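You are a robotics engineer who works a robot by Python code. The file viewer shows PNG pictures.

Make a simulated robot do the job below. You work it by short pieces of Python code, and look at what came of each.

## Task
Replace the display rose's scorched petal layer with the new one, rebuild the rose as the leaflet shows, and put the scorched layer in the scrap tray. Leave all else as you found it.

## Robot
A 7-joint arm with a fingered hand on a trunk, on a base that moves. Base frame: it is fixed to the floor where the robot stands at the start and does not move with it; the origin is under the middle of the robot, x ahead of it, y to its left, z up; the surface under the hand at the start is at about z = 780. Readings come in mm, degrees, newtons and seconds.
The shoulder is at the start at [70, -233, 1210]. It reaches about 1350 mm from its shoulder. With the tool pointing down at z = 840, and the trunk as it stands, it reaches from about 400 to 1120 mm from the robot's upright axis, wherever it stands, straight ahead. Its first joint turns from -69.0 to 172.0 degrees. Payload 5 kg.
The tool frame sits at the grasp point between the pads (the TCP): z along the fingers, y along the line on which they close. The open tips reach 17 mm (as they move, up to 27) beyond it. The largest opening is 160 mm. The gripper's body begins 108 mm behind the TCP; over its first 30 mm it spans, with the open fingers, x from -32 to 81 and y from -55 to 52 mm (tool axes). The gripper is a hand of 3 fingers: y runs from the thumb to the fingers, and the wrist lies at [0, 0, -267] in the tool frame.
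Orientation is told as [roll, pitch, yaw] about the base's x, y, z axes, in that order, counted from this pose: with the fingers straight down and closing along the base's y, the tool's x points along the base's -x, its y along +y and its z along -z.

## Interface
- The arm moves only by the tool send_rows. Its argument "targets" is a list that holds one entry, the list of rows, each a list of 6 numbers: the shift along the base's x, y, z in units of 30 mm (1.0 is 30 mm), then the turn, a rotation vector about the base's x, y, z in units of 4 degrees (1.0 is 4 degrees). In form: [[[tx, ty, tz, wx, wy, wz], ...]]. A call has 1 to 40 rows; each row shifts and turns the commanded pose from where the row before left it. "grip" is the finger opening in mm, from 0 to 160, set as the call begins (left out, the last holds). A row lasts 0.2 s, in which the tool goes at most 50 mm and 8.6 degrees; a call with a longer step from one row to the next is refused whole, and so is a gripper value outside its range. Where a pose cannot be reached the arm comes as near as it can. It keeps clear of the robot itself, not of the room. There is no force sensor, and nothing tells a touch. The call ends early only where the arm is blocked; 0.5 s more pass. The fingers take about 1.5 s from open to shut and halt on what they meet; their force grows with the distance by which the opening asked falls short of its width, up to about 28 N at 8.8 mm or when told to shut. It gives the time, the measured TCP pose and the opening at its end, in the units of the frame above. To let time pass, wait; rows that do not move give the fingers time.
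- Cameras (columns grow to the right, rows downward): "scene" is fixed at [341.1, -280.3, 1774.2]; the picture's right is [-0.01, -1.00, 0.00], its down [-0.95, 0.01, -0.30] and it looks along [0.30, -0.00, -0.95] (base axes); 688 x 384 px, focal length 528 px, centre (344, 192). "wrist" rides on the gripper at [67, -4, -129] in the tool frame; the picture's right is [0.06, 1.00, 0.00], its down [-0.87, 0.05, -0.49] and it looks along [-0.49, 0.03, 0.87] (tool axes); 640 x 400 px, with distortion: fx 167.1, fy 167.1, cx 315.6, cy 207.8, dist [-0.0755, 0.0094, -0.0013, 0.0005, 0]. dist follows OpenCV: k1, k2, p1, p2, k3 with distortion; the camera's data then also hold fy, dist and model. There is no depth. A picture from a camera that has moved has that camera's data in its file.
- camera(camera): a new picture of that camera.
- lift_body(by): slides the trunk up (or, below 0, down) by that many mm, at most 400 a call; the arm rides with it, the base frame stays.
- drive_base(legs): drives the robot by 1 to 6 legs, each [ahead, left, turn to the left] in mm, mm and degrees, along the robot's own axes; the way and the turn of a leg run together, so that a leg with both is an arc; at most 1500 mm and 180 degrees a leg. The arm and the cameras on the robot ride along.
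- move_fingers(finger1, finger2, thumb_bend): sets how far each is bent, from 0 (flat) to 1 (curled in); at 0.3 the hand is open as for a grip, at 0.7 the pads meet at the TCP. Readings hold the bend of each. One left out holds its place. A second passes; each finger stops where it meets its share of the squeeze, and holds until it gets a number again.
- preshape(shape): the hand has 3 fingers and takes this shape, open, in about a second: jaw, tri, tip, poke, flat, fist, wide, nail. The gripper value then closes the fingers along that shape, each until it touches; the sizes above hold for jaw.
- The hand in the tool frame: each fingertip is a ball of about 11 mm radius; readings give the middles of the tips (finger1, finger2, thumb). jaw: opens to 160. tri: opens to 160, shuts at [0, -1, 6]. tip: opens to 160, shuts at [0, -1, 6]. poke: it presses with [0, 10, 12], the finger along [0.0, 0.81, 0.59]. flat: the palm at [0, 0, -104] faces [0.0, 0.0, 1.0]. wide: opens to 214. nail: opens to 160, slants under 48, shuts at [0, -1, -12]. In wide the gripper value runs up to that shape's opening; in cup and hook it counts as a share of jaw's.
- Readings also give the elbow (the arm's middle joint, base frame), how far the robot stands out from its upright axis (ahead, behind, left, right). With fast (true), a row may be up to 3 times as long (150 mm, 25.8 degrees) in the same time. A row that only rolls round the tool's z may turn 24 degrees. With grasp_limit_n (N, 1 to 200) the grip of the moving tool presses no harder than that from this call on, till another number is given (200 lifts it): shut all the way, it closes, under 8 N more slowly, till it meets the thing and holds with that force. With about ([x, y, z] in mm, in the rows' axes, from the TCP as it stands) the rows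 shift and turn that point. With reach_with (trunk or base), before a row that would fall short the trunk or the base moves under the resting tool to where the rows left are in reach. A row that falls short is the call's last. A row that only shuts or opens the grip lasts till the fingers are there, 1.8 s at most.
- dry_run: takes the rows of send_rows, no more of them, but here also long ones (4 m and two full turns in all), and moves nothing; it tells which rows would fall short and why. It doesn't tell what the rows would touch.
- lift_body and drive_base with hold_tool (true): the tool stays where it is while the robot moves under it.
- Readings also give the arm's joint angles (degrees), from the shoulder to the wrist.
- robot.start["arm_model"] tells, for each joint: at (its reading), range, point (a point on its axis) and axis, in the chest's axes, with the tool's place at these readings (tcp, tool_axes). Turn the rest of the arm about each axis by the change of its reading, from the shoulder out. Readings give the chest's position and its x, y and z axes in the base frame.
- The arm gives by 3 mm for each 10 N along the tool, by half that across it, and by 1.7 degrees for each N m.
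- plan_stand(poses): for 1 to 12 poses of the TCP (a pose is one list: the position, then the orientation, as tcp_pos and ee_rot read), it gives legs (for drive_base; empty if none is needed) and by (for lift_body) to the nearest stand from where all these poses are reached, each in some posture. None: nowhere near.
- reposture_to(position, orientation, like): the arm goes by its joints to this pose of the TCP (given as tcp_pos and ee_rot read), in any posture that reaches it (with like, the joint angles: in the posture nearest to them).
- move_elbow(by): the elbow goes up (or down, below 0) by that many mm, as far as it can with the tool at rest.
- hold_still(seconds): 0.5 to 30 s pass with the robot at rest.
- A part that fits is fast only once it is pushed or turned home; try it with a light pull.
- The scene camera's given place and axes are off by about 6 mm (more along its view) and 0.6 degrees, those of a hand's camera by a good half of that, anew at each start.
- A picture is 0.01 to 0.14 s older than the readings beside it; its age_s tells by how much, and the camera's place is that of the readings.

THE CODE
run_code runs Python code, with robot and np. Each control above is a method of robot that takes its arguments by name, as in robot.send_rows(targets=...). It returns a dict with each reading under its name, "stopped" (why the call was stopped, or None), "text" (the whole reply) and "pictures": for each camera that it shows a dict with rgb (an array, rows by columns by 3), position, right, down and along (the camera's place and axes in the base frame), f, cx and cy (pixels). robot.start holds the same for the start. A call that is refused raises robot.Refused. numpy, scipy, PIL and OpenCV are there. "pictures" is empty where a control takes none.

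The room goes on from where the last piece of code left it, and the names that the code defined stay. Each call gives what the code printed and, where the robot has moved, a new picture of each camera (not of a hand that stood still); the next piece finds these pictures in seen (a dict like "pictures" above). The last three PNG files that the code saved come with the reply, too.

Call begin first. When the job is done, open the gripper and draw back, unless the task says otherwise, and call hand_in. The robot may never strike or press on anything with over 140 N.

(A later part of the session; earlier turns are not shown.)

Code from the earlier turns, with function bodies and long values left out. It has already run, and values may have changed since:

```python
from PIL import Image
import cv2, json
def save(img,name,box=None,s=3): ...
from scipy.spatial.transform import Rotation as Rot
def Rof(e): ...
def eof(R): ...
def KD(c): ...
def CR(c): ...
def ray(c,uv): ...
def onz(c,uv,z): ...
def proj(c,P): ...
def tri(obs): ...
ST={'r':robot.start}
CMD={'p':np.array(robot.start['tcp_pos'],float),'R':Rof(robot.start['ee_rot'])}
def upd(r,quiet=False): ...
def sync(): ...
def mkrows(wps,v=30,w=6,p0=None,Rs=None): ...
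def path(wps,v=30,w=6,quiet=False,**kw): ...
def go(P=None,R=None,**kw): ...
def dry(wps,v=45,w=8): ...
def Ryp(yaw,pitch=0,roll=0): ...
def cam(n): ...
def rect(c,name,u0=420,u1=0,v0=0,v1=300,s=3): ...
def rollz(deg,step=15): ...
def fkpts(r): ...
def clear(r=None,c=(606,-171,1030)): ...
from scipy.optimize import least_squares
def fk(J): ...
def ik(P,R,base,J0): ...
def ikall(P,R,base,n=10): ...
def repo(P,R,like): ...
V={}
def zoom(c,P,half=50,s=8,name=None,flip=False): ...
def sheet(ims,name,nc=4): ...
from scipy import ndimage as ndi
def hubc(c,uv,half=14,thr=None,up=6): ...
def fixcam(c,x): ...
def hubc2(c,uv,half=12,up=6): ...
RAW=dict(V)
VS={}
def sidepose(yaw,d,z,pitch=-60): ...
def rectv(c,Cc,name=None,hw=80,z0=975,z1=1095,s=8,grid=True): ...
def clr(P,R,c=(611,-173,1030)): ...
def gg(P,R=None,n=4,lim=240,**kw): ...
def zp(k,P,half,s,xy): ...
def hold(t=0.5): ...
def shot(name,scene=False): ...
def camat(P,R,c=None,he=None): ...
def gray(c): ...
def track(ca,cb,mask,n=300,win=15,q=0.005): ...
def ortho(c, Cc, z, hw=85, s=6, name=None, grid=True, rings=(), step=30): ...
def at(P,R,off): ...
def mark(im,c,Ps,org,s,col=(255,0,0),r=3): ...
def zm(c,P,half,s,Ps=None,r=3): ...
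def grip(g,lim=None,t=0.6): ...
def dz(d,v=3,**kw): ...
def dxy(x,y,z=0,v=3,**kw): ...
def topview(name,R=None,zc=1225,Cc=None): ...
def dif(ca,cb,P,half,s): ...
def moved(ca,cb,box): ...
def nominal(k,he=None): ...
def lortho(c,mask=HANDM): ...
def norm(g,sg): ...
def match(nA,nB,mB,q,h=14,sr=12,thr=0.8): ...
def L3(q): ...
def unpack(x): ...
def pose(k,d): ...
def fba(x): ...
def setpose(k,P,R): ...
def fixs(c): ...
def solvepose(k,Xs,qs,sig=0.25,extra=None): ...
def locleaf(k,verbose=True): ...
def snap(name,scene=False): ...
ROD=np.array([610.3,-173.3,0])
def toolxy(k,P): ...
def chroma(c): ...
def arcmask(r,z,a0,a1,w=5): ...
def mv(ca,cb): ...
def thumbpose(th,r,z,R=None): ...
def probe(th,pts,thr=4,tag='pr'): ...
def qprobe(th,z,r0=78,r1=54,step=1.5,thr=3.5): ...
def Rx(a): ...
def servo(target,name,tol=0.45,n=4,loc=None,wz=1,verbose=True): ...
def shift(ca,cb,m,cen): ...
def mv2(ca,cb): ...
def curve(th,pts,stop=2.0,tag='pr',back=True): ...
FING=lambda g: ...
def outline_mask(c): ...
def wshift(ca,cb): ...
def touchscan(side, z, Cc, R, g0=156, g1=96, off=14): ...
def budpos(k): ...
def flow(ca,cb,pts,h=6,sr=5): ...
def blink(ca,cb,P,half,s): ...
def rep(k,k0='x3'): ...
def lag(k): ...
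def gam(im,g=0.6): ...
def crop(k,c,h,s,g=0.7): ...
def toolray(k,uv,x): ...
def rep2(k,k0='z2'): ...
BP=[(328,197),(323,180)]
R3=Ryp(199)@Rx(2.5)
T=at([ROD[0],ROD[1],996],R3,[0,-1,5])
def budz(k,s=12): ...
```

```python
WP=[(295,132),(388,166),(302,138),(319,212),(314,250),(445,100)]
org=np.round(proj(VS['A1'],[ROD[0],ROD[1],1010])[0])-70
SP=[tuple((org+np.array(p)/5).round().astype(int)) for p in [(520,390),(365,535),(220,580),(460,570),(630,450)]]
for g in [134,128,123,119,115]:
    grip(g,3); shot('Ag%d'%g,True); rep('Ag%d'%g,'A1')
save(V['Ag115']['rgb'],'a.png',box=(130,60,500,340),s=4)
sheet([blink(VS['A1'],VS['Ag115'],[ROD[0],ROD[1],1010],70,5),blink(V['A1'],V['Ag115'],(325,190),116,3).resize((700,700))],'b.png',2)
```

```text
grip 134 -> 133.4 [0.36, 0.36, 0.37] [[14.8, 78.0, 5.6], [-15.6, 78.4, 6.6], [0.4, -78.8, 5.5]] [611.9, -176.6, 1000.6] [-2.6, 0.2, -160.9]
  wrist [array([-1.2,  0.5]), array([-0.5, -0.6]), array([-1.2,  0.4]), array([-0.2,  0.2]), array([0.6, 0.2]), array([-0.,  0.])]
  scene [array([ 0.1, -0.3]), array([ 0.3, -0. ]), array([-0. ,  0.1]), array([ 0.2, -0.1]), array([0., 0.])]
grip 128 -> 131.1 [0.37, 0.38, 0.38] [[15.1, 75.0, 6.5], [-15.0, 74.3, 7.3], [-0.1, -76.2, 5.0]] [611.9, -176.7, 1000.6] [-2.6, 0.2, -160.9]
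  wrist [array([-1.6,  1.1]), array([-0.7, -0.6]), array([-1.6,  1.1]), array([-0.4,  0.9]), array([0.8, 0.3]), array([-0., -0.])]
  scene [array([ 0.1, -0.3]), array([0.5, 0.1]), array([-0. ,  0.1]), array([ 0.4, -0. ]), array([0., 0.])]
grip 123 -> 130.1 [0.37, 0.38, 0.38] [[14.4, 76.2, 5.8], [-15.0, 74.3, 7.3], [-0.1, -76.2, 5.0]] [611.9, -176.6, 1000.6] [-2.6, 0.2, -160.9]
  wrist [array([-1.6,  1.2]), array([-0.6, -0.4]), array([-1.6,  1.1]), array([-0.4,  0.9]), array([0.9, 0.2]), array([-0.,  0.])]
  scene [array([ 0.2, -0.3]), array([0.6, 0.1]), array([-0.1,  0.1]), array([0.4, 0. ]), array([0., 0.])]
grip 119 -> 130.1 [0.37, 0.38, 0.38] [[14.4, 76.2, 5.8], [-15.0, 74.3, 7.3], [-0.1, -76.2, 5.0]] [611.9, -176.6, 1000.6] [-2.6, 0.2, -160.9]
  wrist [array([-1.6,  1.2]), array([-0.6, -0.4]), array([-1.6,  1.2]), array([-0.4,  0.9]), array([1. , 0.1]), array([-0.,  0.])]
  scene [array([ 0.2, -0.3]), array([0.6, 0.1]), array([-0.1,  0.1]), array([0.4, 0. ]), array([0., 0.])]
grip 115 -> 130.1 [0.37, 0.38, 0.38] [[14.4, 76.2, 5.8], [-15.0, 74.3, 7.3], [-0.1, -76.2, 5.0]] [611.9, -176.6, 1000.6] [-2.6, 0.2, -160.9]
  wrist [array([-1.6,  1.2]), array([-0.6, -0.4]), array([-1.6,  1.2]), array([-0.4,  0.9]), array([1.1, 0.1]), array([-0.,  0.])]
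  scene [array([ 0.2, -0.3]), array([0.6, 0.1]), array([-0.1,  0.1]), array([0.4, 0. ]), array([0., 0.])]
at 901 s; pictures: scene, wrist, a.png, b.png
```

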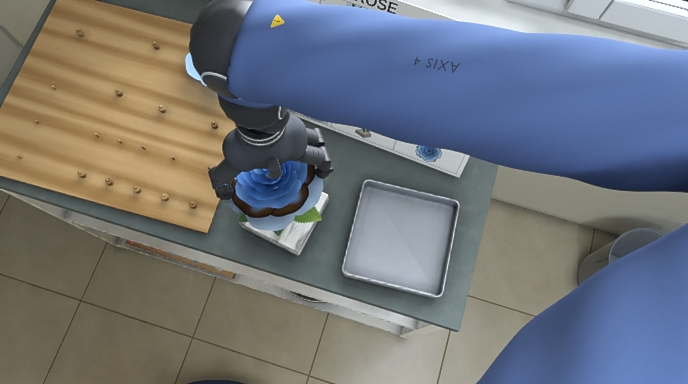

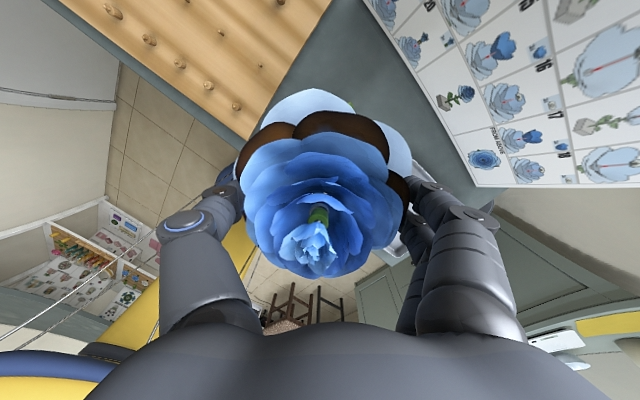

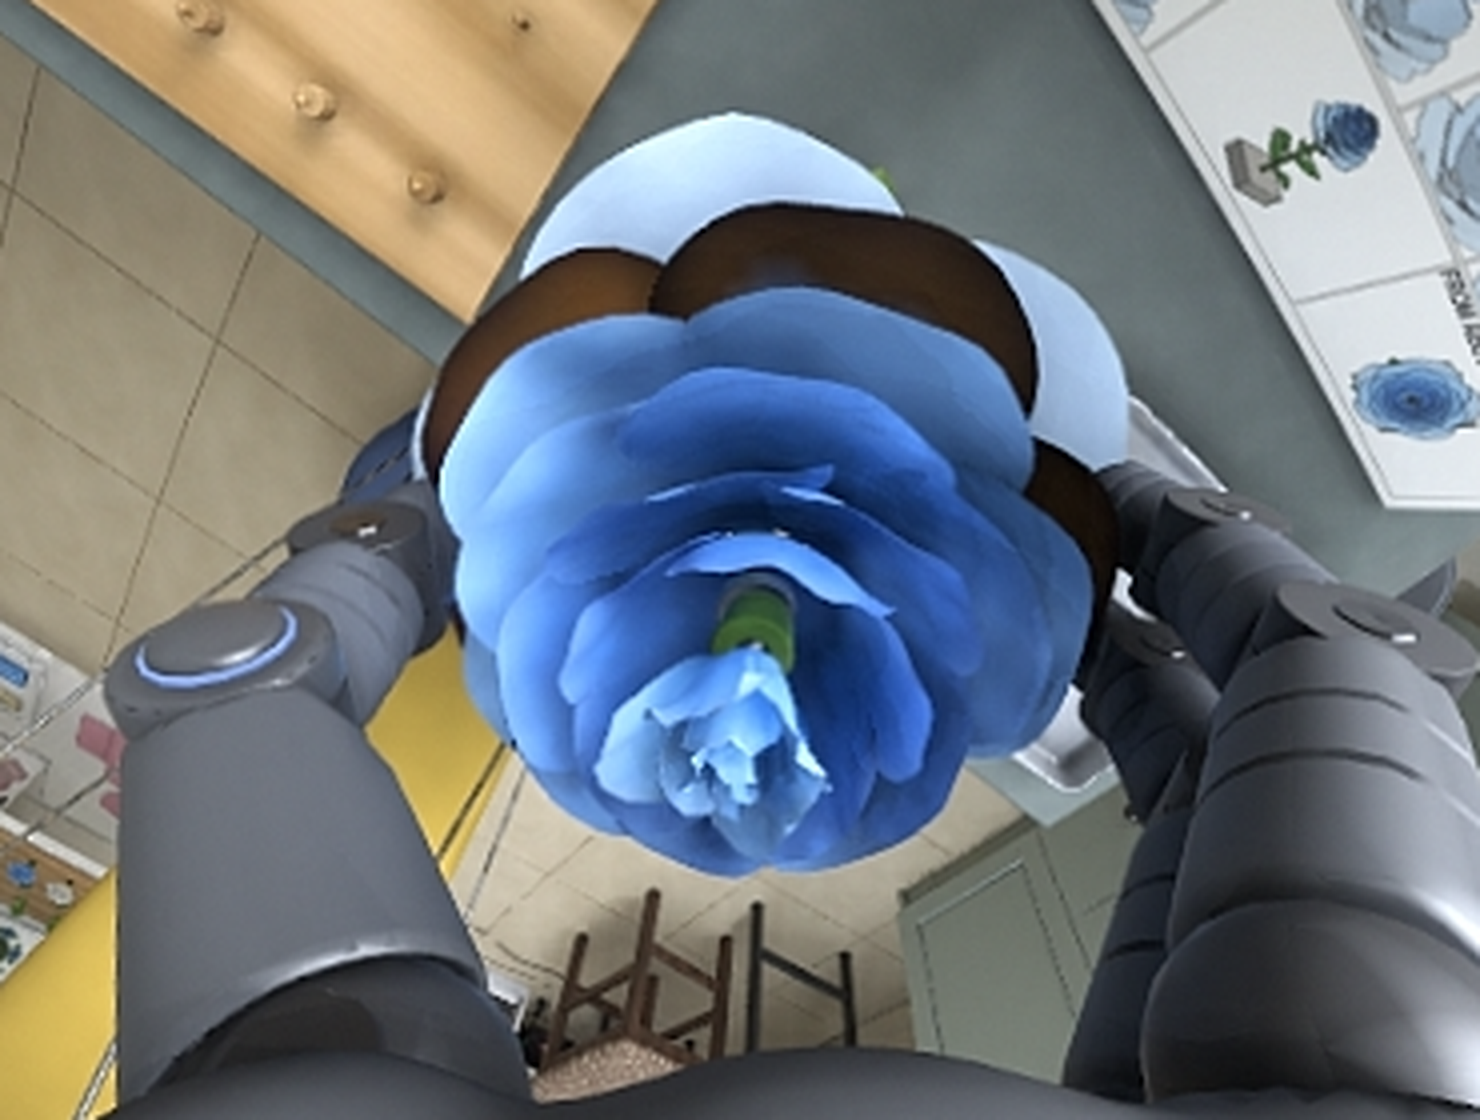

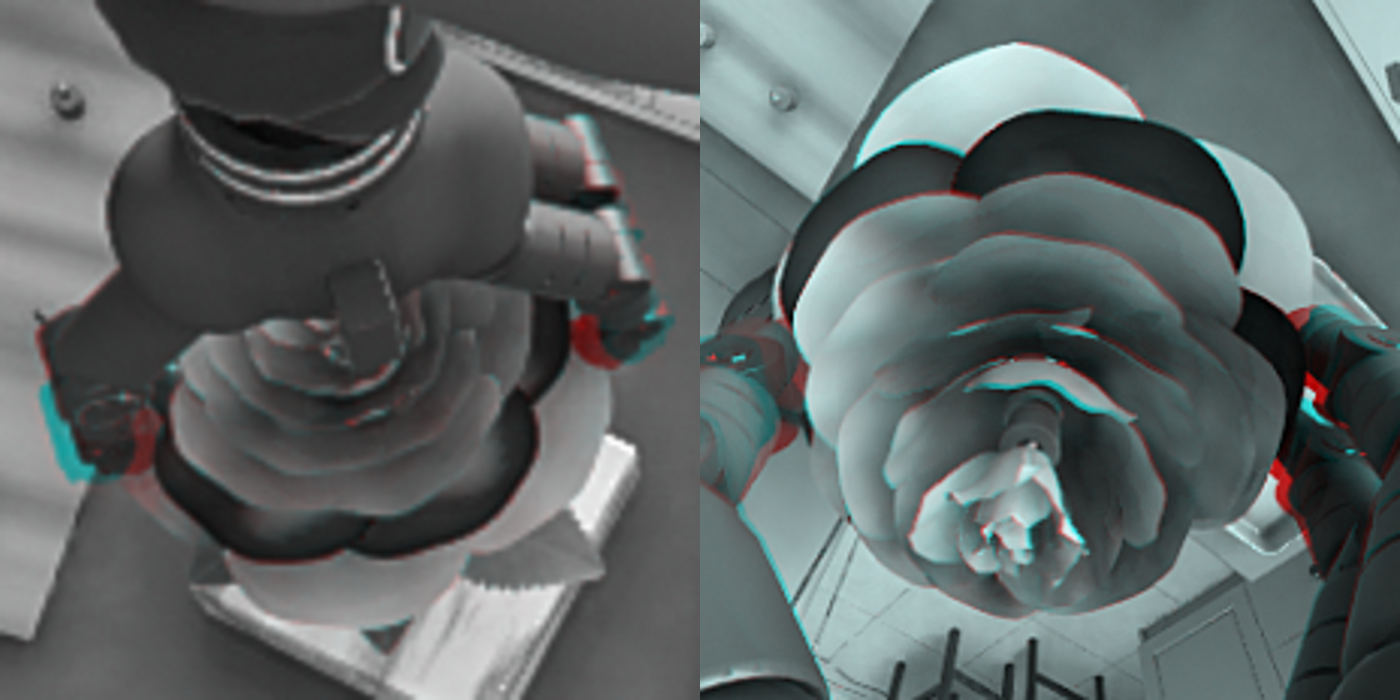

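```python
def tips(k):
    r=RAW[k]['r']; out=[]
    for f in r['fingertips']:
        q=V[k]['tcp']+V[k]['R']@np.array(f); d=q[:2]-ROD[:2]; out.append((round(float(np.hypot(*d)),1),round(float(np.degrees(np.arctan2(d[1],d[0]))%360)),round(float(q[2]),1)))
    return out
for k in ['v0','v1','vg124','vg119','vg114','vl1','v9','vg121_4','vg100_4','vg100_10','vl0','vl2','xg142','xg138','xg130','xg118','xl0','xl1','xl3','Ag134','Ag115','k1024','kg98','kg88','kl1','zg12','zl0','zl3']:
    locleaf(k,False); print(k,RAW[k]['r']['opening'],round(V[k]['tcp'][2],1),round(RAW[k]['cmd'][2],1),tips(k))
sheet([gam(Image.fromarray(V[k]['rgb']).crop((200,90,460,290)).resize((910,700),Image.BICUBIC),0.75) for k in ['v9','vg100_10','vl0','vl2']],'a.png',2)
```

```text
v0 140.0 1010.5 1011.0 [(81.6, 290, 1001.9), (82.3, 269, 1000.9), (81.1, 99, 1008.0)]
v1 128.2 1003.1 1003.0 [(77.9, 290, 994.2), (77.9, 269, 994.1), (75.6, 99, 1001.3)]
vg124 125.0 1004.4 1004.0 [(75.3, 291, 997.3), (76.5, 268, 996.9), (68.5, 100, 1000.2)]
vg119 120.8 1004.7 1004.0 [(74.5, 291, 998.9), (75.3, 267, 998.8), (68.3, 99, 1000.5)]
vg114 119.3 1004.7 1004.0 [(73.4, 291, 998.0), (75.2, 268, 998.1), (69.5, 99, 1000.1)]
vl1 114.3 1006.2 1007.0 [(69.9, 292, 997.4), (69.3, 267, 996.6), (66.2, 99, 1002.8)]
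v9 140.0 1012.2 1012.0 [(83.2, 289, 1006.4), (84.1, 269, 1005.3), (79.5, 99, 1007.0)]
vg121_4 127.6 1003.4 1003.0 [(77.6, 291, 994.3), (78.0, 268, 994.7), (73.5, 99, 1002.0)]
vg100_4 127.6 1003.4 1003.0 [(77.6, 291, 994.3), (78.0, 268, 994.7), (73.5, 99, 1002.0)]
vg100_10 126.7 1004.3 1003.0 [(75.8, 291, 994.8), (77.0, 268, 994.5), (73.5, 99, 1002.9)]
vl0 121.9 1005.3 1005.0 [(73.9, 291, 996.4), (73.1, 268, 995.7), (69.9, 99, 1003.1)]
vl2 110.4 1008.1 1009.0 [(66.7, 292, 998.6), (69.4, 266, 999.4), (65.4, 99, 1004.8)]
xg142 144.8 1000.1 1000.6 [(82.1, 329, 995.8), (81.5, 308, 995.9), (82.1, 138, 991.8)]
xg138 136.2 999.7 1000.6 [(78.0, 329, 996.5), (77.7, 306, 996.1), (83.9, 138, 992.4)]
xg130 130.4 999.7 1000.6 [(74.7, 330, 995.9), (74.3, 307, 996.3), (79.7, 138, 992.1)]
xg118 120.6 999.8 1000.6 [(68.2, 331, 996.3), (67.8, 305, 996.0), (77.6, 138, 992.3)]
xl0 113.0 1000.1 1001.6 [(63.3, 334, 995.3), (66.3, 306, 996.1), (72.0, 136, 993.6)]
xl1 112.6 1000.7 1003.1 [(63.8, 333, 996.6), (64.7, 306, 996.0), (74.4, 137, 993.2)]
xl3 112.5 1005.8 1006.1 [(62.5, 333, 1001.5), (65.9, 305, 1002.2), (75.5, 138, 998.2)]
Ag134 133.5 1001.0 1000.8 [(80.2, 300, 991.6), (80.6, 278, 990.6), (77.8, 108, 999.3)]
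Ag115 130.1 1001.0 1000.8 [(78.4, 300, 991.5), (76.4, 278, 990.0), (75.2, 109, 999.7)]
k1024 113.1 1024.3 1024.1 [(68.9, 296, 1019.3), (68.8, 270, 1019.1), (71.2, 104, 1018.1)]
kg98 97.2 1024.0 1024.1 [(58.9, 298, 1018.5), (60.3, 268, 1018.5), (62.1, 105, 1018.0)]
kg88 88.3 1024.1 1024.1 [(56.5, 298, 1018.9), (53.5, 267, 1017.5), (58.4, 105, 1018.0)]
kl1 89.8 1027.0 1028.1 [(56.8, 299, 1021.9), (53.4, 268, 1020.4), (58.7, 104, 1020.8)]
zg12 21.8 1069.1 1067.6 [(23.1, 335, 1063.2), (23.4, 257, 1063.0), (23.3, 114, 1065.5)]
zl0 14.5 1070.8 1068.6 [(19.7, 350, 1065.8), (18.9, 248, 1064.4), (19.3, 114, 1068.2)]
zl3 12.9 1072.2 1073.1 [(18.9, 348, 1065.6), (19.4, 247, 1065.8), (19.1, 116, 1069.7)]
at 901 s; pictures: a.png
```

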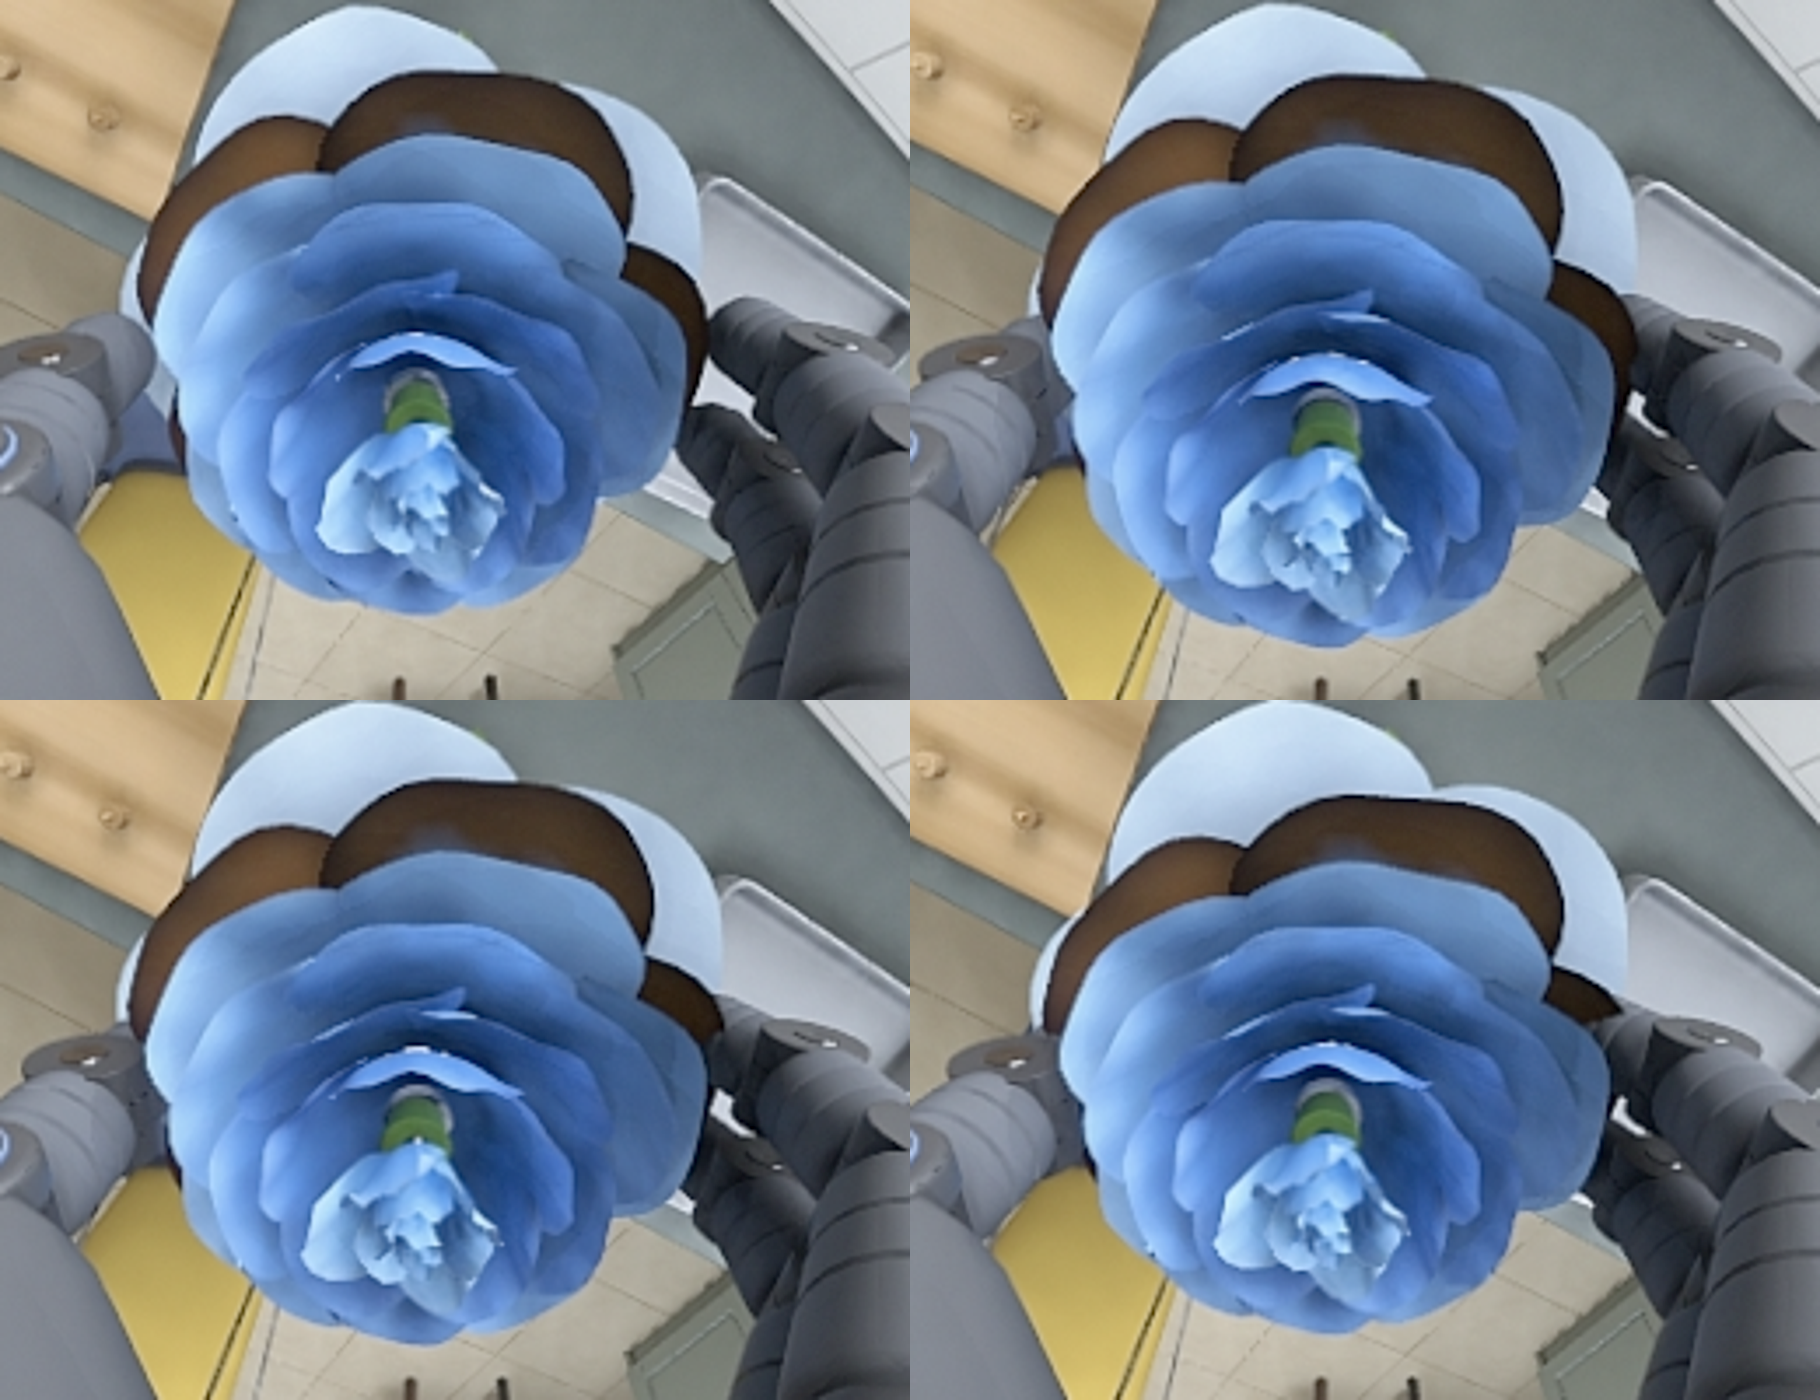

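```python
def samp(img,uv): return ndi.map_coordinates(img,[uv[:,1],uv[:,0]],order=1,mode='nearest')
def blue(c): 
    a=c['rgb'].astype(np.float32); return a[...,2]
def rim_top(k,zf,r0,r1,sign,n=180,Cc=None):
    # rim from a top view: strongest step of the blue channel along each radius
    c=V[k]; Cc=ROD if Cc is None else Cc; B=cv2.GaussianBlur(np.log(blue(c)+15),(0,0),0.6); out=[]
    for a in np.arange(n)*2*np.pi/n:
        rr=np.arange(r0,r1,0.1); P=np.c_[Cc[0]+rr*np.cos(a),Cc[1]+rr*np.sin(a),zf(rr)]
        g=np.gradient(samp(B,proj(c,P)))*sign; g=ndi.gaussian_filter1d(g,4); i=g.argmax(); out.append(np.r_[P[i],g[i]])
    return np.array(out)
z2f=lambda r:1004+(r-60)*0.54
z3f=lambda r:1027.5-(62-r)*1.0
z1f=lambda r:988-(78-r)*0.3
RIM={}
for k in ['t7','top8','top5','top4']:
    locleaf(k,False)
    RIM[k]={'L2':rim_top(k,z2f,56,80,1),'L3':rim_top(k,z3f,46,68,-1),'L1':rim_top(k,z1f,72,92,-1)}
import matplotlib; matplotlib.use('Agg')
```

```text
Traceback (most recent call last):
  File "code117", line 18, in <module>
    import matplotlib; matplotlib.use('Agg')
    ^^^^^^^^^^^^^^^^^
ModuleNotFoundError: No module named 'matplotlib'
at 901 s; pictures: none, as the robot has not moved
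```

```python
def drawp(c,P,half,s,sets):
    uv0=proj(c,P)[0] if len(P)==3 else np.array(P); org=np.round(uv0)-half
    im=np.array(gam(zoom(c,uv0,half,s),0.75))
    for X,col in sets:
        for q in (proj(c,X[:,:3])-org+0.5)*s: cv2.circle(im,(int(q[0]),int(q[1])),2,col,-1)
    return Image.fromarray(im)
sets=[(RIM['t7']['L2'],(255,0,0)),(RIM['t7']['L3'],(255,255,0))]
sheet([drawp(V['t7'],[ROD[0],ROD[1],1010],85,5,sets),drawp(V['x3'],[ROD[0],ROD[1],1010],106,4,sets).resize((850,850)),drawp(V['x1'],[ROD[0],ROD[1],1010],85,5,sets),drawp(VS['x0'],[ROD[0],ROD[1],1010],61,7,sets).resize((850,850))],'a.png',2)
for L in ['L2','L3']:
    X=RIM['t7'][L]; print(L,np.hypot(*(X[:,:2]-ROD[:2]).T).round().astype(int)[::2])
```

```text
L2 [71 70 70 69 69 67 66 64 61 65 67 69 70 70 70 71 72 72 71 71 71 70 70 68 66 63 61 64 67 69 70 71 71 71 71 72 72 72 72 71 69 67 65 63 62 64 66 67 68
 70 71 72 72 73 72 72 79 70 69 68 66 63 61 63 66 69 70 71 71 72 72 72 72 72 72 71 70 68 65 62 61 64 66 68 70 71 72 72 72 72]
L3 [60 60 60 59 59 58 57 55 54 56 58 59 60 61 61 61 61 61 61 61 61 60 59 58 56 54 54 56 57 58 60 61 61 61 61 61 61 61 61 60 60 58 57 55 54 56 57 59 60
 61 62 61 61 61 61 61 60 59 58 57 56 55 54 56 58 59 60 60 61 61 61 61 60 60 60 60 60 59 57 54 54 56 57 58 59 60 61 61 61 60]
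at 901 s; pictures: a.png
```

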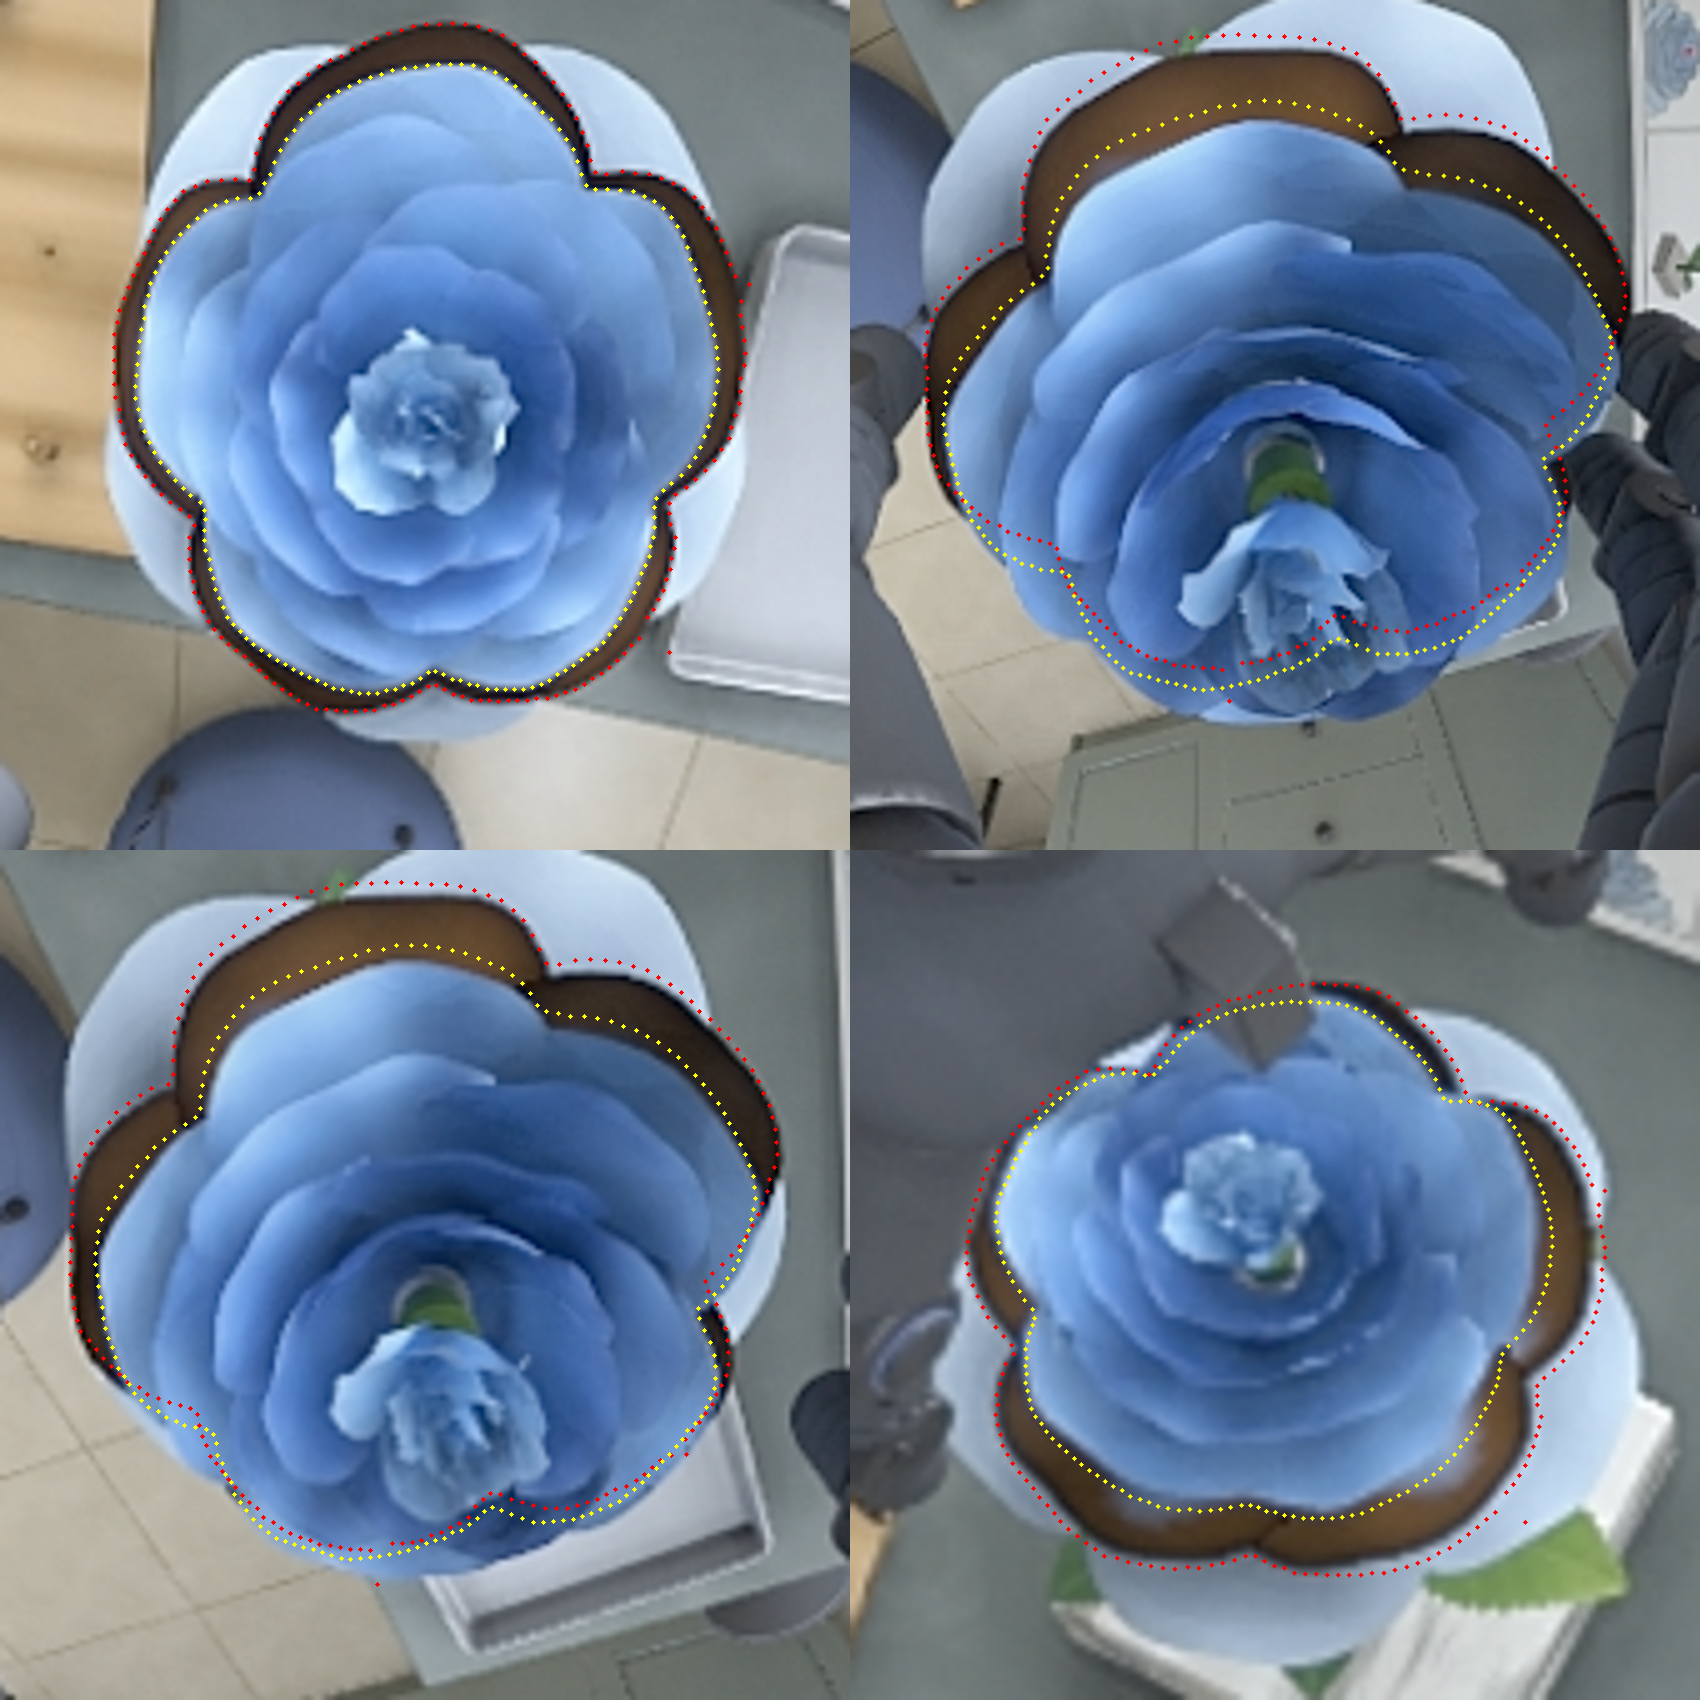

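```python
def LB(c,sg=0.6): return cv2.GaussianBlur(np.log(blue(c)+15),(0,0),sg)
def edge_n(c,X):
    uv=proj(c,X); t=np.roll(uv,-1,0)-np.roll(uv,1,0); t/=np.linalg.norm(t,axis=1)[:,None]+1e-9
    n=np.c_[t[:,1],-t[:,0]]; cen=uv.mean(0)
    if ((uv-cen)*n).sum()<0: n=-n
    return uv,n
def recon(X0,ctop,views,sign,dzs=np.arange(-6,12.01,0.25),lam=0.6):
    o=np.array(ctop['position']); D=X0[:,:3]-o; D=D/D[:,2:3]
    S=np.zeros((len(X0),len(dzs)))
    for c in views:
        B=LB(c); red=cv2.GaussianBlur(c['rgb'][...,0].astype(np.float32)-c['rgb'][...,2],(0,0),0.6)
        for j,d in enumerate(dzs):
            uv,n=edge_n(c,X0[:,:3]+D*d); g=(samp(B,uv+n*0.8)-samp(B,uv-n*0.8))*sign
            ok=samp(red,uv-n*1.8*sign)>-25
            S[:,j]+=np.clip(g,0,2)*ok
    N=len(X0); S3=np.r_[S,S,S]; A=S3[0].copy(); bp=[]; Pn=lam*(dzs[:,None]-dzs[None])**2
    for i in range(1,3*N):
        M=A[None]-Pn; bp.append(M.argmax(1)); A=M.max(1)+S3[i]-0.001*(dzs-3)**2
    j=A.argmax(); js=[j]
    for b in bp[::-1]: j=b[j]; js.append(j)
    js=np.array(js[::-1][N:2*N]); d=ndi.gaussian_filter1d(dzs[js],1.2,mode='wrap')
    return X0[:,:3]+D*d[:,None]
def fixrim(X):
    X=X.copy(); r=np.hypot(*(X[:,:2]-ROD[:2]).T); m=ndi.median_filter(r,7,mode='wrap'); bad=np.abs(r-m)>2.5
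    for i in np.nonzero(bad)[0]:
        a=i-1
        while bad[a%len(X)]: a-=1
        b=i+1
        while bad[b%len(X)]: b+=1
        X[i]=X[a%len(X)]+(X[b%len(X)]-X[a%len(X)])*(i-a)/(b-a)
    return X
for k in ['x0','x1','x2','x3']: locleaf(k,False)
views=[V['x0'],V['x1'],V['x2'],V['x3'],VS['x0'],VS['x0'],VS['x1']]
M2=recon(fixrim(RIM['t7']['L2']),V['t7'],views,1); M3=recon(fixrim(RIM['t7']['L3']),V['t7'],views,-1)
sets=[(M2,(255,0,0)),(M3,(255,255,0))]
sheet([drawp(V['x0'],[ROD[0],ROD[1],1010],61,7,sets).resize((850,850)),drawp(V['x3'],[ROD[0],ROD[1],1010],106,4,sets).resize((850,850)),drawp(V['x1'],[ROD[0],ROD[1],1010],85,5,sets),drawp(VS['x0'],[ROD[0],ROD[1],1010],61,7,sets).resize((850,850))],'a.png',2)
for X in [M2,M3]:
    print(' '.join('%d:%.0f/%.0f'%(i*2,np.hypot(*(X[i,:2]-ROD[:2])),X[i,2]-1000) for i in range(0,180,3)))
```

```text
0:69/15 6:68/16 12:67/15 18:66/14 24:64/14 30:60/11 36:63/11 42:67/13 48:68/14 54:68/16 60:69/17 66:69/18 72:69/18 78:69/17 84:68/16 90:67/14 96:64/11 102:60/9 108:63/11 114:66/12 120:68/13 126:69/14 132:69/15 138:70/15 144:70/15 150:71/15 156:69/14 162:68/12 168:65/10 174:61/7 180:63/9 186:66/10 192:67/12 198:69/14 204:70/15 210:71/15 216:71/15 222:70/15 228:69/14 234:67/13 240:65/12 246:61/10 252:62/11 258:66/13 264:68/15 270:69/16 276:69/18 282:69/19 288:69/19 294:69/19 300:68/18 306:67/16 312:63/14 318:58/12 324:62/14 330:65/15 336:67/16 342:70/16 348:70/16 354:70/16
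0:58/33 6:58/33 12:57/32 18:56/31 24:55/29 30:53/26 36:54/27 42:57/30 48:58/32 54:59/33 60:59/33 66:59/34 72:58/36 78:59/36 84:58/35 90:56/32 96:54/28 102:53/23 108:55/26 114:56/30 120:58/33 126:59/33 132:60/32 138:60/31 144:60/31 150:60/30 156:59/29 162:59/27 168:56/25 174:54/22 180:55/24 186:57/26 192:59/28 198:61/30 204:60/30 210:60/30 216:60/30 222:59/29 228:58/28 234:56/28 240:55/27 246:53/23 252:55/24 258:57/28 264:58/31 270:58/32 276:59/33 282:59/32 288:59/31 294:59/31 300:59/30 306:58/28 312:56/25 318:53/22 324:55/25 330:57/27 336:58/29 342:59/31 348:59/32 354:59/32
at 901 s; pictures: a.png
```

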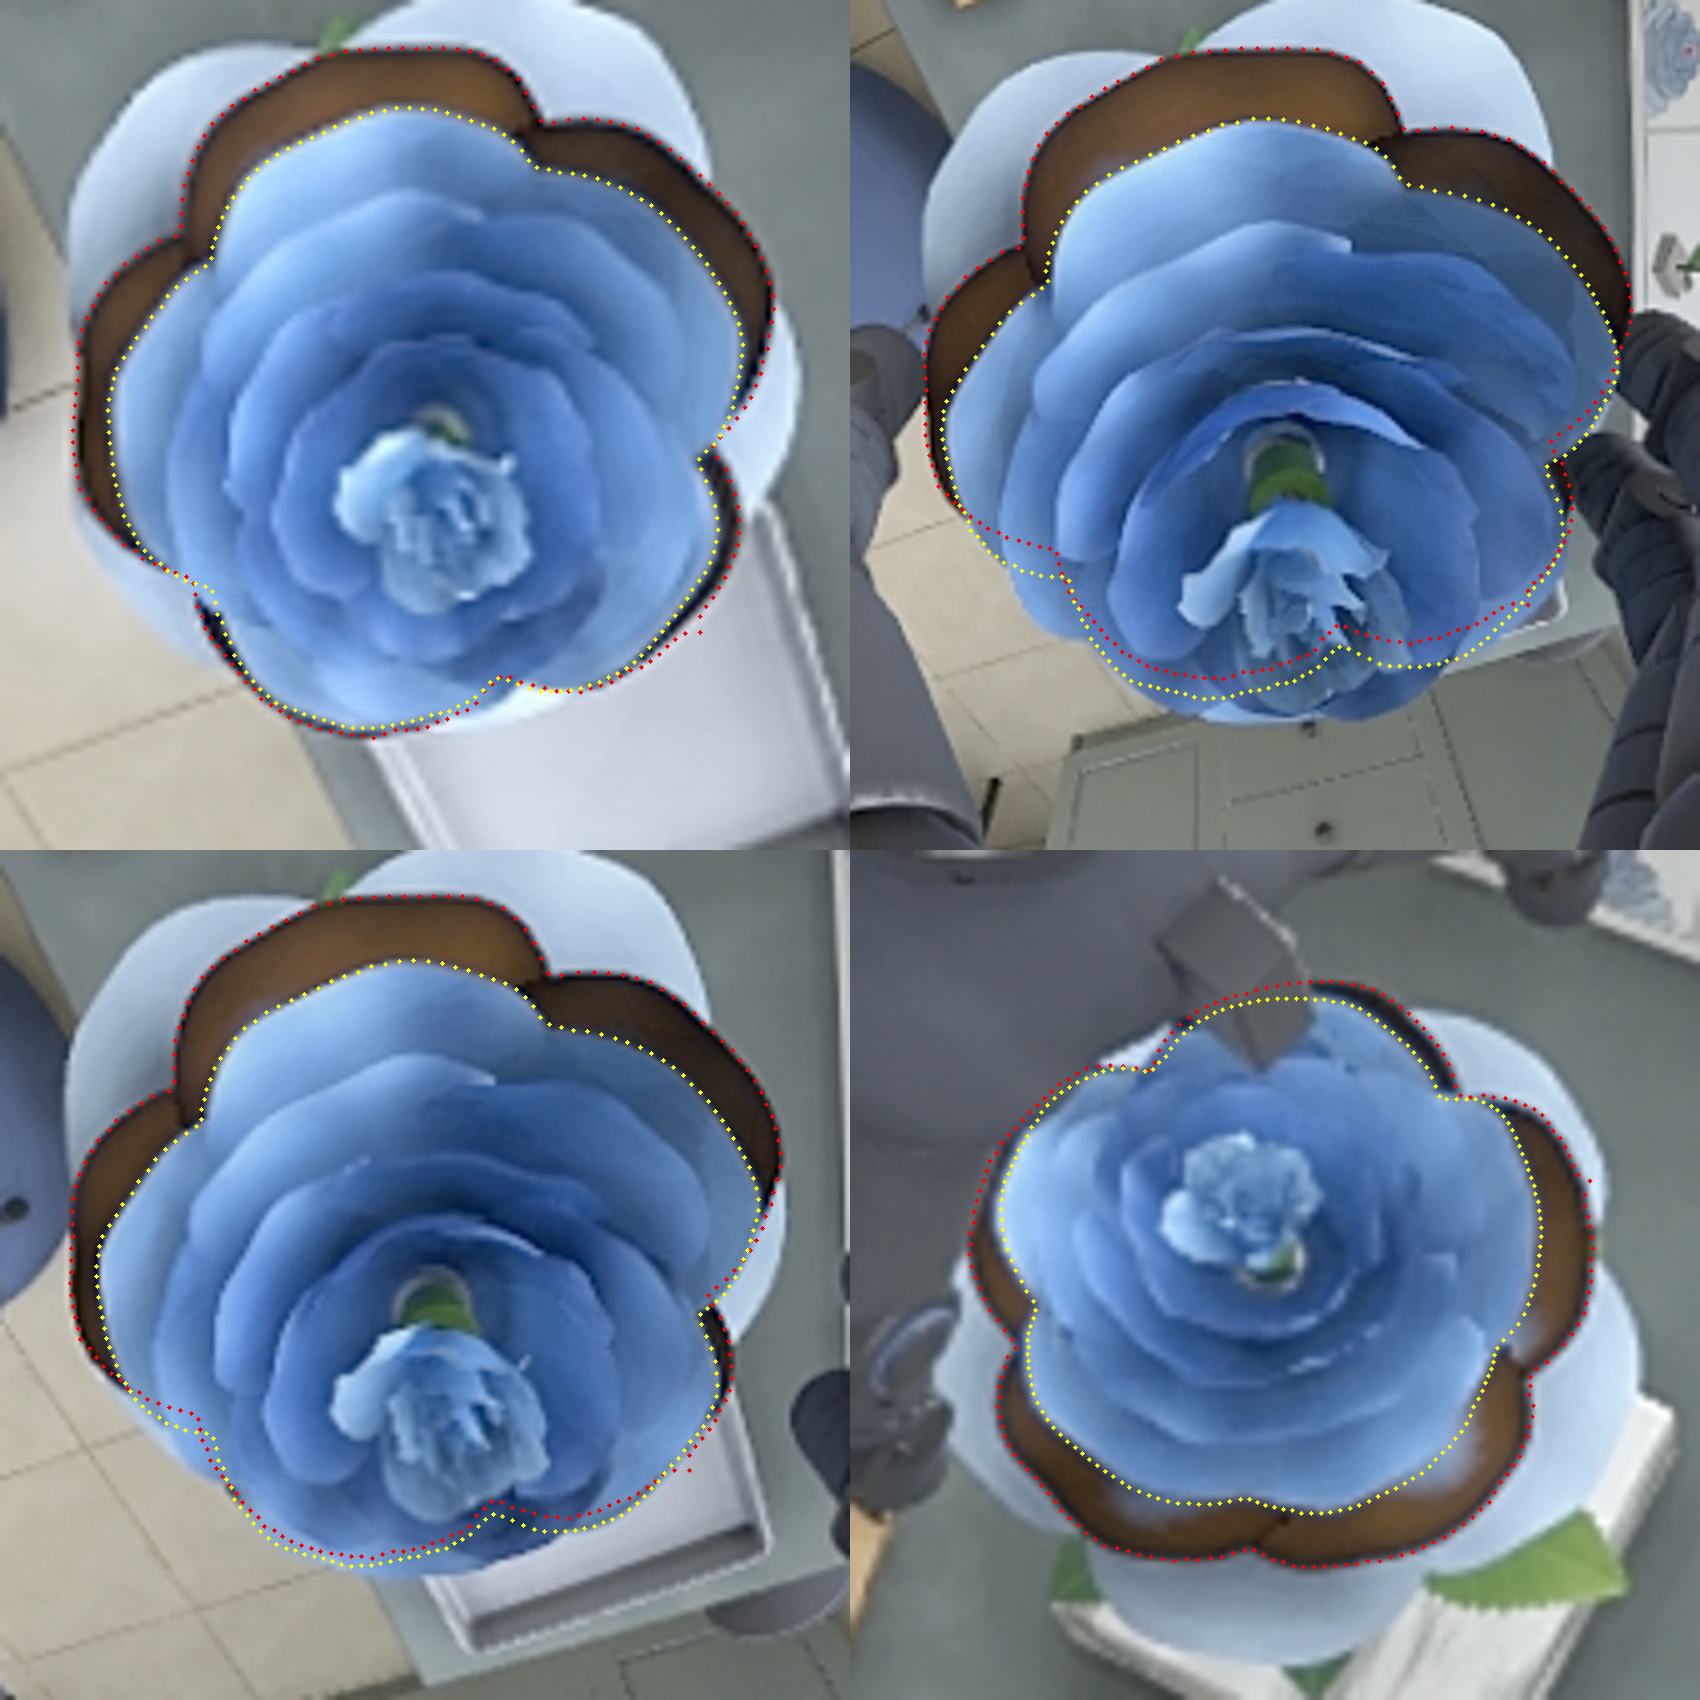

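```python
HUB={'L2':np.r_[ROD[:2],979.5],'L3':np.r_[ROD[:2],989.5]}
MOD={'L2':M2,'L3':M3}; SG={'L2':1,'L3':-1}
def xf(X,H,p):
    Rm=Rot.from_rotvec([p[0],p[1],0],degrees=True).as_matrix()@Rot.from_euler('z',p[2],degrees=True).as_matrix()
    return (X-H)@Rm.T+H+p[3:6]
def fitrim(cams,L,p0=None,lat=0.8,srs=(8,6,4,2.5,2,2),verbose=False,prior=None):
    X=MOD[L];H=HUB[L];sign=SG[L]; p=np.zeros(6) if p0 is None else np.array(p0,float); pr=np.zeros(6) if prior is None else np.array(prior,float)
    pre=[(c,LB(c),cv2.GaussianBlur(c['rgb'][...,0].astype(np.float32)-c['rgb'][...,2],(0,0),0.6)) for c in cams]
    for sr in srs:
        obs=[]
        for c,B,red in pre:
            uv,n=edge_n(c,xf(X,H,p)); ts=np.arange(-sr,sr+.01,0.1)
            G=np.array([(samp(B,uv+n*(t+0.7))-samp(B,uv+n*(t-0.7)))*sign for t in ts]).T
            j=(G-0.02*np.abs(ts)).argmax(1); g=G[np.arange(len(j)),j]; q=uv+n*ts[j][:,None]
            ok=(g>0.35)&(j>0)&(j<len(ts)-1)&(samp(red,q-n*1.8*sign)>-3)
            if sign<0: ok&=samp(red,q+n*2*sign)<-35
            obs.append((c,np.nonzero(ok)[0],q[ok],n[ok]))
        def f(p):
            Y=xf(X,H,p); return np.concatenate([((proj(c,Y[i])-q)*n).sum(1)/0.5 for c,i,q,n in obs if len(i)]+[(p[3:5]-pr[3:5])/lat*2])
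        s=least_squares(f,p,loss='cauchy',f_scale=max(1,sr/2)); p=s.x
    res=f(p); return p,[len(o[1]) for o in obs],float(np.median(np.abs(res))*0.5)
def lay(k,L,p0=None,cams=None,**kw):
    best=None
    for rz in ([0,-6,6] if p0 is None else [0]):
        q=(np.array([0,0,rz,0,0,0.]) if p0 is None else p0)
        o=fitrim(cams or [V[k],VS[k]],L,q,**kw); sc=sum(o[1])/(0.3+o[2])
        if best is None or sc>best[0]: best=(sc,o)
    p,n,e=best[1]; Rt=V[k]['R']; u=np.array([p[1],-p[0],0])  # lean direction of the axis (deg)
    yh=Rt[:,1]*[1,1,0]; yh/=np.linalg.norm(yh); xh=Rt[:,0]*[1,1,0]; xh/=np.linalg.norm(xh)
    print('%-9s %s fingers-side-down %5.1f cam-side-down %5.1f rot %5.1f dxy %4.1f %4.1f dz %5.1f n %s e %.2f'%(k,L,u@yh,u@xh,p[2],p[3],p[4],p[5],n,e)); return p
for L in ['L2','L3']:
    p=None
    for k in ['x3','xg138','xg130','xg118','xl0','xl1','xl3','y0','A1','Ag134','Ag115','v9','vg100_4','vg100_10','vl0','vl2']:
        p=lay(k,L)
```

```text
x3        L2 fingers-side-down  -0.2 cam-side-down  -0.1 rot  -0.0 dxy  0.1 -0.1 dz  -0.1 n [86, 83] e 0.19
xg138     L2 fingers-side-down   2.1 cam-side-down   0.2 rot   0.0 dxy -0.2 -0.1 dz   0.3 n [84, 83] e 0.12
xg130     L2 fingers-side-down   2.5 cam-side-down   0.7 rot   1.0 dxy -0.2 -0.2 dz   1.0 n [83, 80] e 0.19
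xg118     L2 fingers-side-down   2.5 cam-side-down   0.7 rot   2.7 dxy -0.5 -0.1 dz   1.0 n [83, 79] e 0.19
xl0       L2 fingers-side-down  -1.8 cam-side-down  -3.9 rot   5.7 dxy  0.0  0.3 dz   2.6 n [63, 77] e 0.19
xl1       L2 fingers-side-down  -1.6 cam-side-down  -0.3 rot   7.3 dxy -0.3 -0.3 dz   2.9 n [67, 75] e 0.20
xl3       L2 fingers-side-down  -4.1 cam-side-down  -1.6 rot   8.2 dxy  0.2 -0.5 dz   3.1 n [63, 76] e 0.19
y0        L2 fingers-side-down   1.1 cam-side-down   0.8 rot   6.0 dxy -0.6  0.1 dz  -0.1 n [88, 85] e 0.10
A1        L2 fingers-side-down  -1.9 cam-side-down   0.3 rot   4.9 dxy  0.4  0.8 dz  -0.4 n [75, 85] e 0.19
Ag134     L2 fingers-side-down  -2.1 cam-side-down   0.3 rot   5.5 dxy  0.3  0.7 dz  -0.5 n [71, 85] e 0.19
Ag115     L2 fingers-side-down  -2.2 cam-side-down  -0.3 rot   5.7 dxy  0.5  0.7 dz  -0.4 n [73, 80] e 0.19
v9        L2 fingers-side-down   0.3 cam-side-down  -0.1 rot  -0.9 dxy  0.5  0.6 dz  -0.7 n [79, 89] e 0.19
vg100_4   L2 fingers-side-down  -0.1 cam-side-down  -1.1 rot  -1.9 dxy  1.2  0.6 dz  -1.1 n [79, 83] e 0.20
vg100_10  L2 fingers-side-down   0.4 cam-side-down  -0.9 rot  -2.1 dxy  1.0  0.6 dz  -0.9 n [76, 79] e 0.18
vl0       L2 fingers-side-down   4.5 cam-side-down  -2.9 rot  -1.0 dxy  1.0  1.3 dz  -0.3 n [73, 75] e 0.19
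vl2       L2 fingers-side-down   5.2 cam-side-down -10.9 rot  -1.3 dxy  4.2  2.7 dz  -2.4 n [69, 76] e 0.20
x3        L3 fingers-side-down  -1.0 cam-side-down   1.7 rot  -0.3 dxy -0.5 -1.6 dz   0.7 n [78, 58] e 0.19
xg138     L3 fingers-side-down   0.8 cam-side-down   1.9 rot  -0.3 dxy -0.5 -1.9 dz   1.3 n [76, 58] e 0.18
xg130     L3 fingers-side-down   1.8 cam-side-down   2.0 rot   0.1 dxy -0.6 -1.7 dz   1.2 n [74, 57] e 0.19
xg118     L3 fingers-side-down   1.6 cam-side-down   2.5 rot   0.7 dxy -0.8 -2.1 dz   2.0 n [76, 55] e 0.20
xl0       L3 fingers-side-down  -1.7 cam-side-down  -2.7 rot   2.3 dxy -0.5 -0.9 dz   2.6 n [54, 65] e 0.11
xl1       L3 fingers-side-down  -1.3 cam-side-down   0.5 rot   3.6 dxy -0.9 -1.4 dz   2.7 n [62, 60] e 0.17
xl3       L3 fingers-side-down  -3.5 cam-side-down  -1.0 rot   3.6 dxy -0.4 -1.0 dz   2.9 n [61, 57] e 0.19
y0        L3 fingers-side-down  -0.3 cam-side-down   3.1 rot   2.4 dxy -0.9 -2.9 dz   1.2 n [78, 65] e 0.21
A1        L3 fingers-side-down  -2.1 cam-side-down   1.3 rot   1.4 dxy -0.4 -0.3 dz   0.6 n [75, 63] e 0.20
Ag134     L3 fingers-side-down  -3.1 cam-side-down   0.9 rot   2.2 dxy -0.1 -0.6 dz   0.5 n [74, 65] e 0.30
Ag115     L3 fingers-side-down  -3.0 cam-side-down   0.5 rot   2.4 dxy -0.2 -0.6 dz   0.4 n [70, 67] e 0.29
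v9        L3 fingers-side-down  -0.6 cam-side-down   0.7 rot  -0.9 dxy -0.5 -0.1 dz   0.7 n [82, 66] e 0.20
vg100_4   L3 fingers-side-down  -1.2 cam-side-down   0.5 rot  -1.8 dxy -0.5 -0.0 dz   0.5 n [84, 67] e 0.28
vg100_10  L3 fingers-side-down  -0.5 cam-side-down   0.7 rot  -1.8 dxy -0.6 -0.2 dz   1.0 n [83, 67] e 0.21
vl0       L3 fingers-side-down   2.5 cam-side-down  -0.6 rot  -1.5 dxy -1.0  0.1 dz   0.8 n [72, 68] e 0.21
vl2       L3 fingers-side-down   1.8 cam-side-down  -2.9 rot  -1.2 dxy -1.0  0.1 dz   1.1 n [68, 53] e 0.21
at 901 s; pictures: none, as the robot has not moved
```

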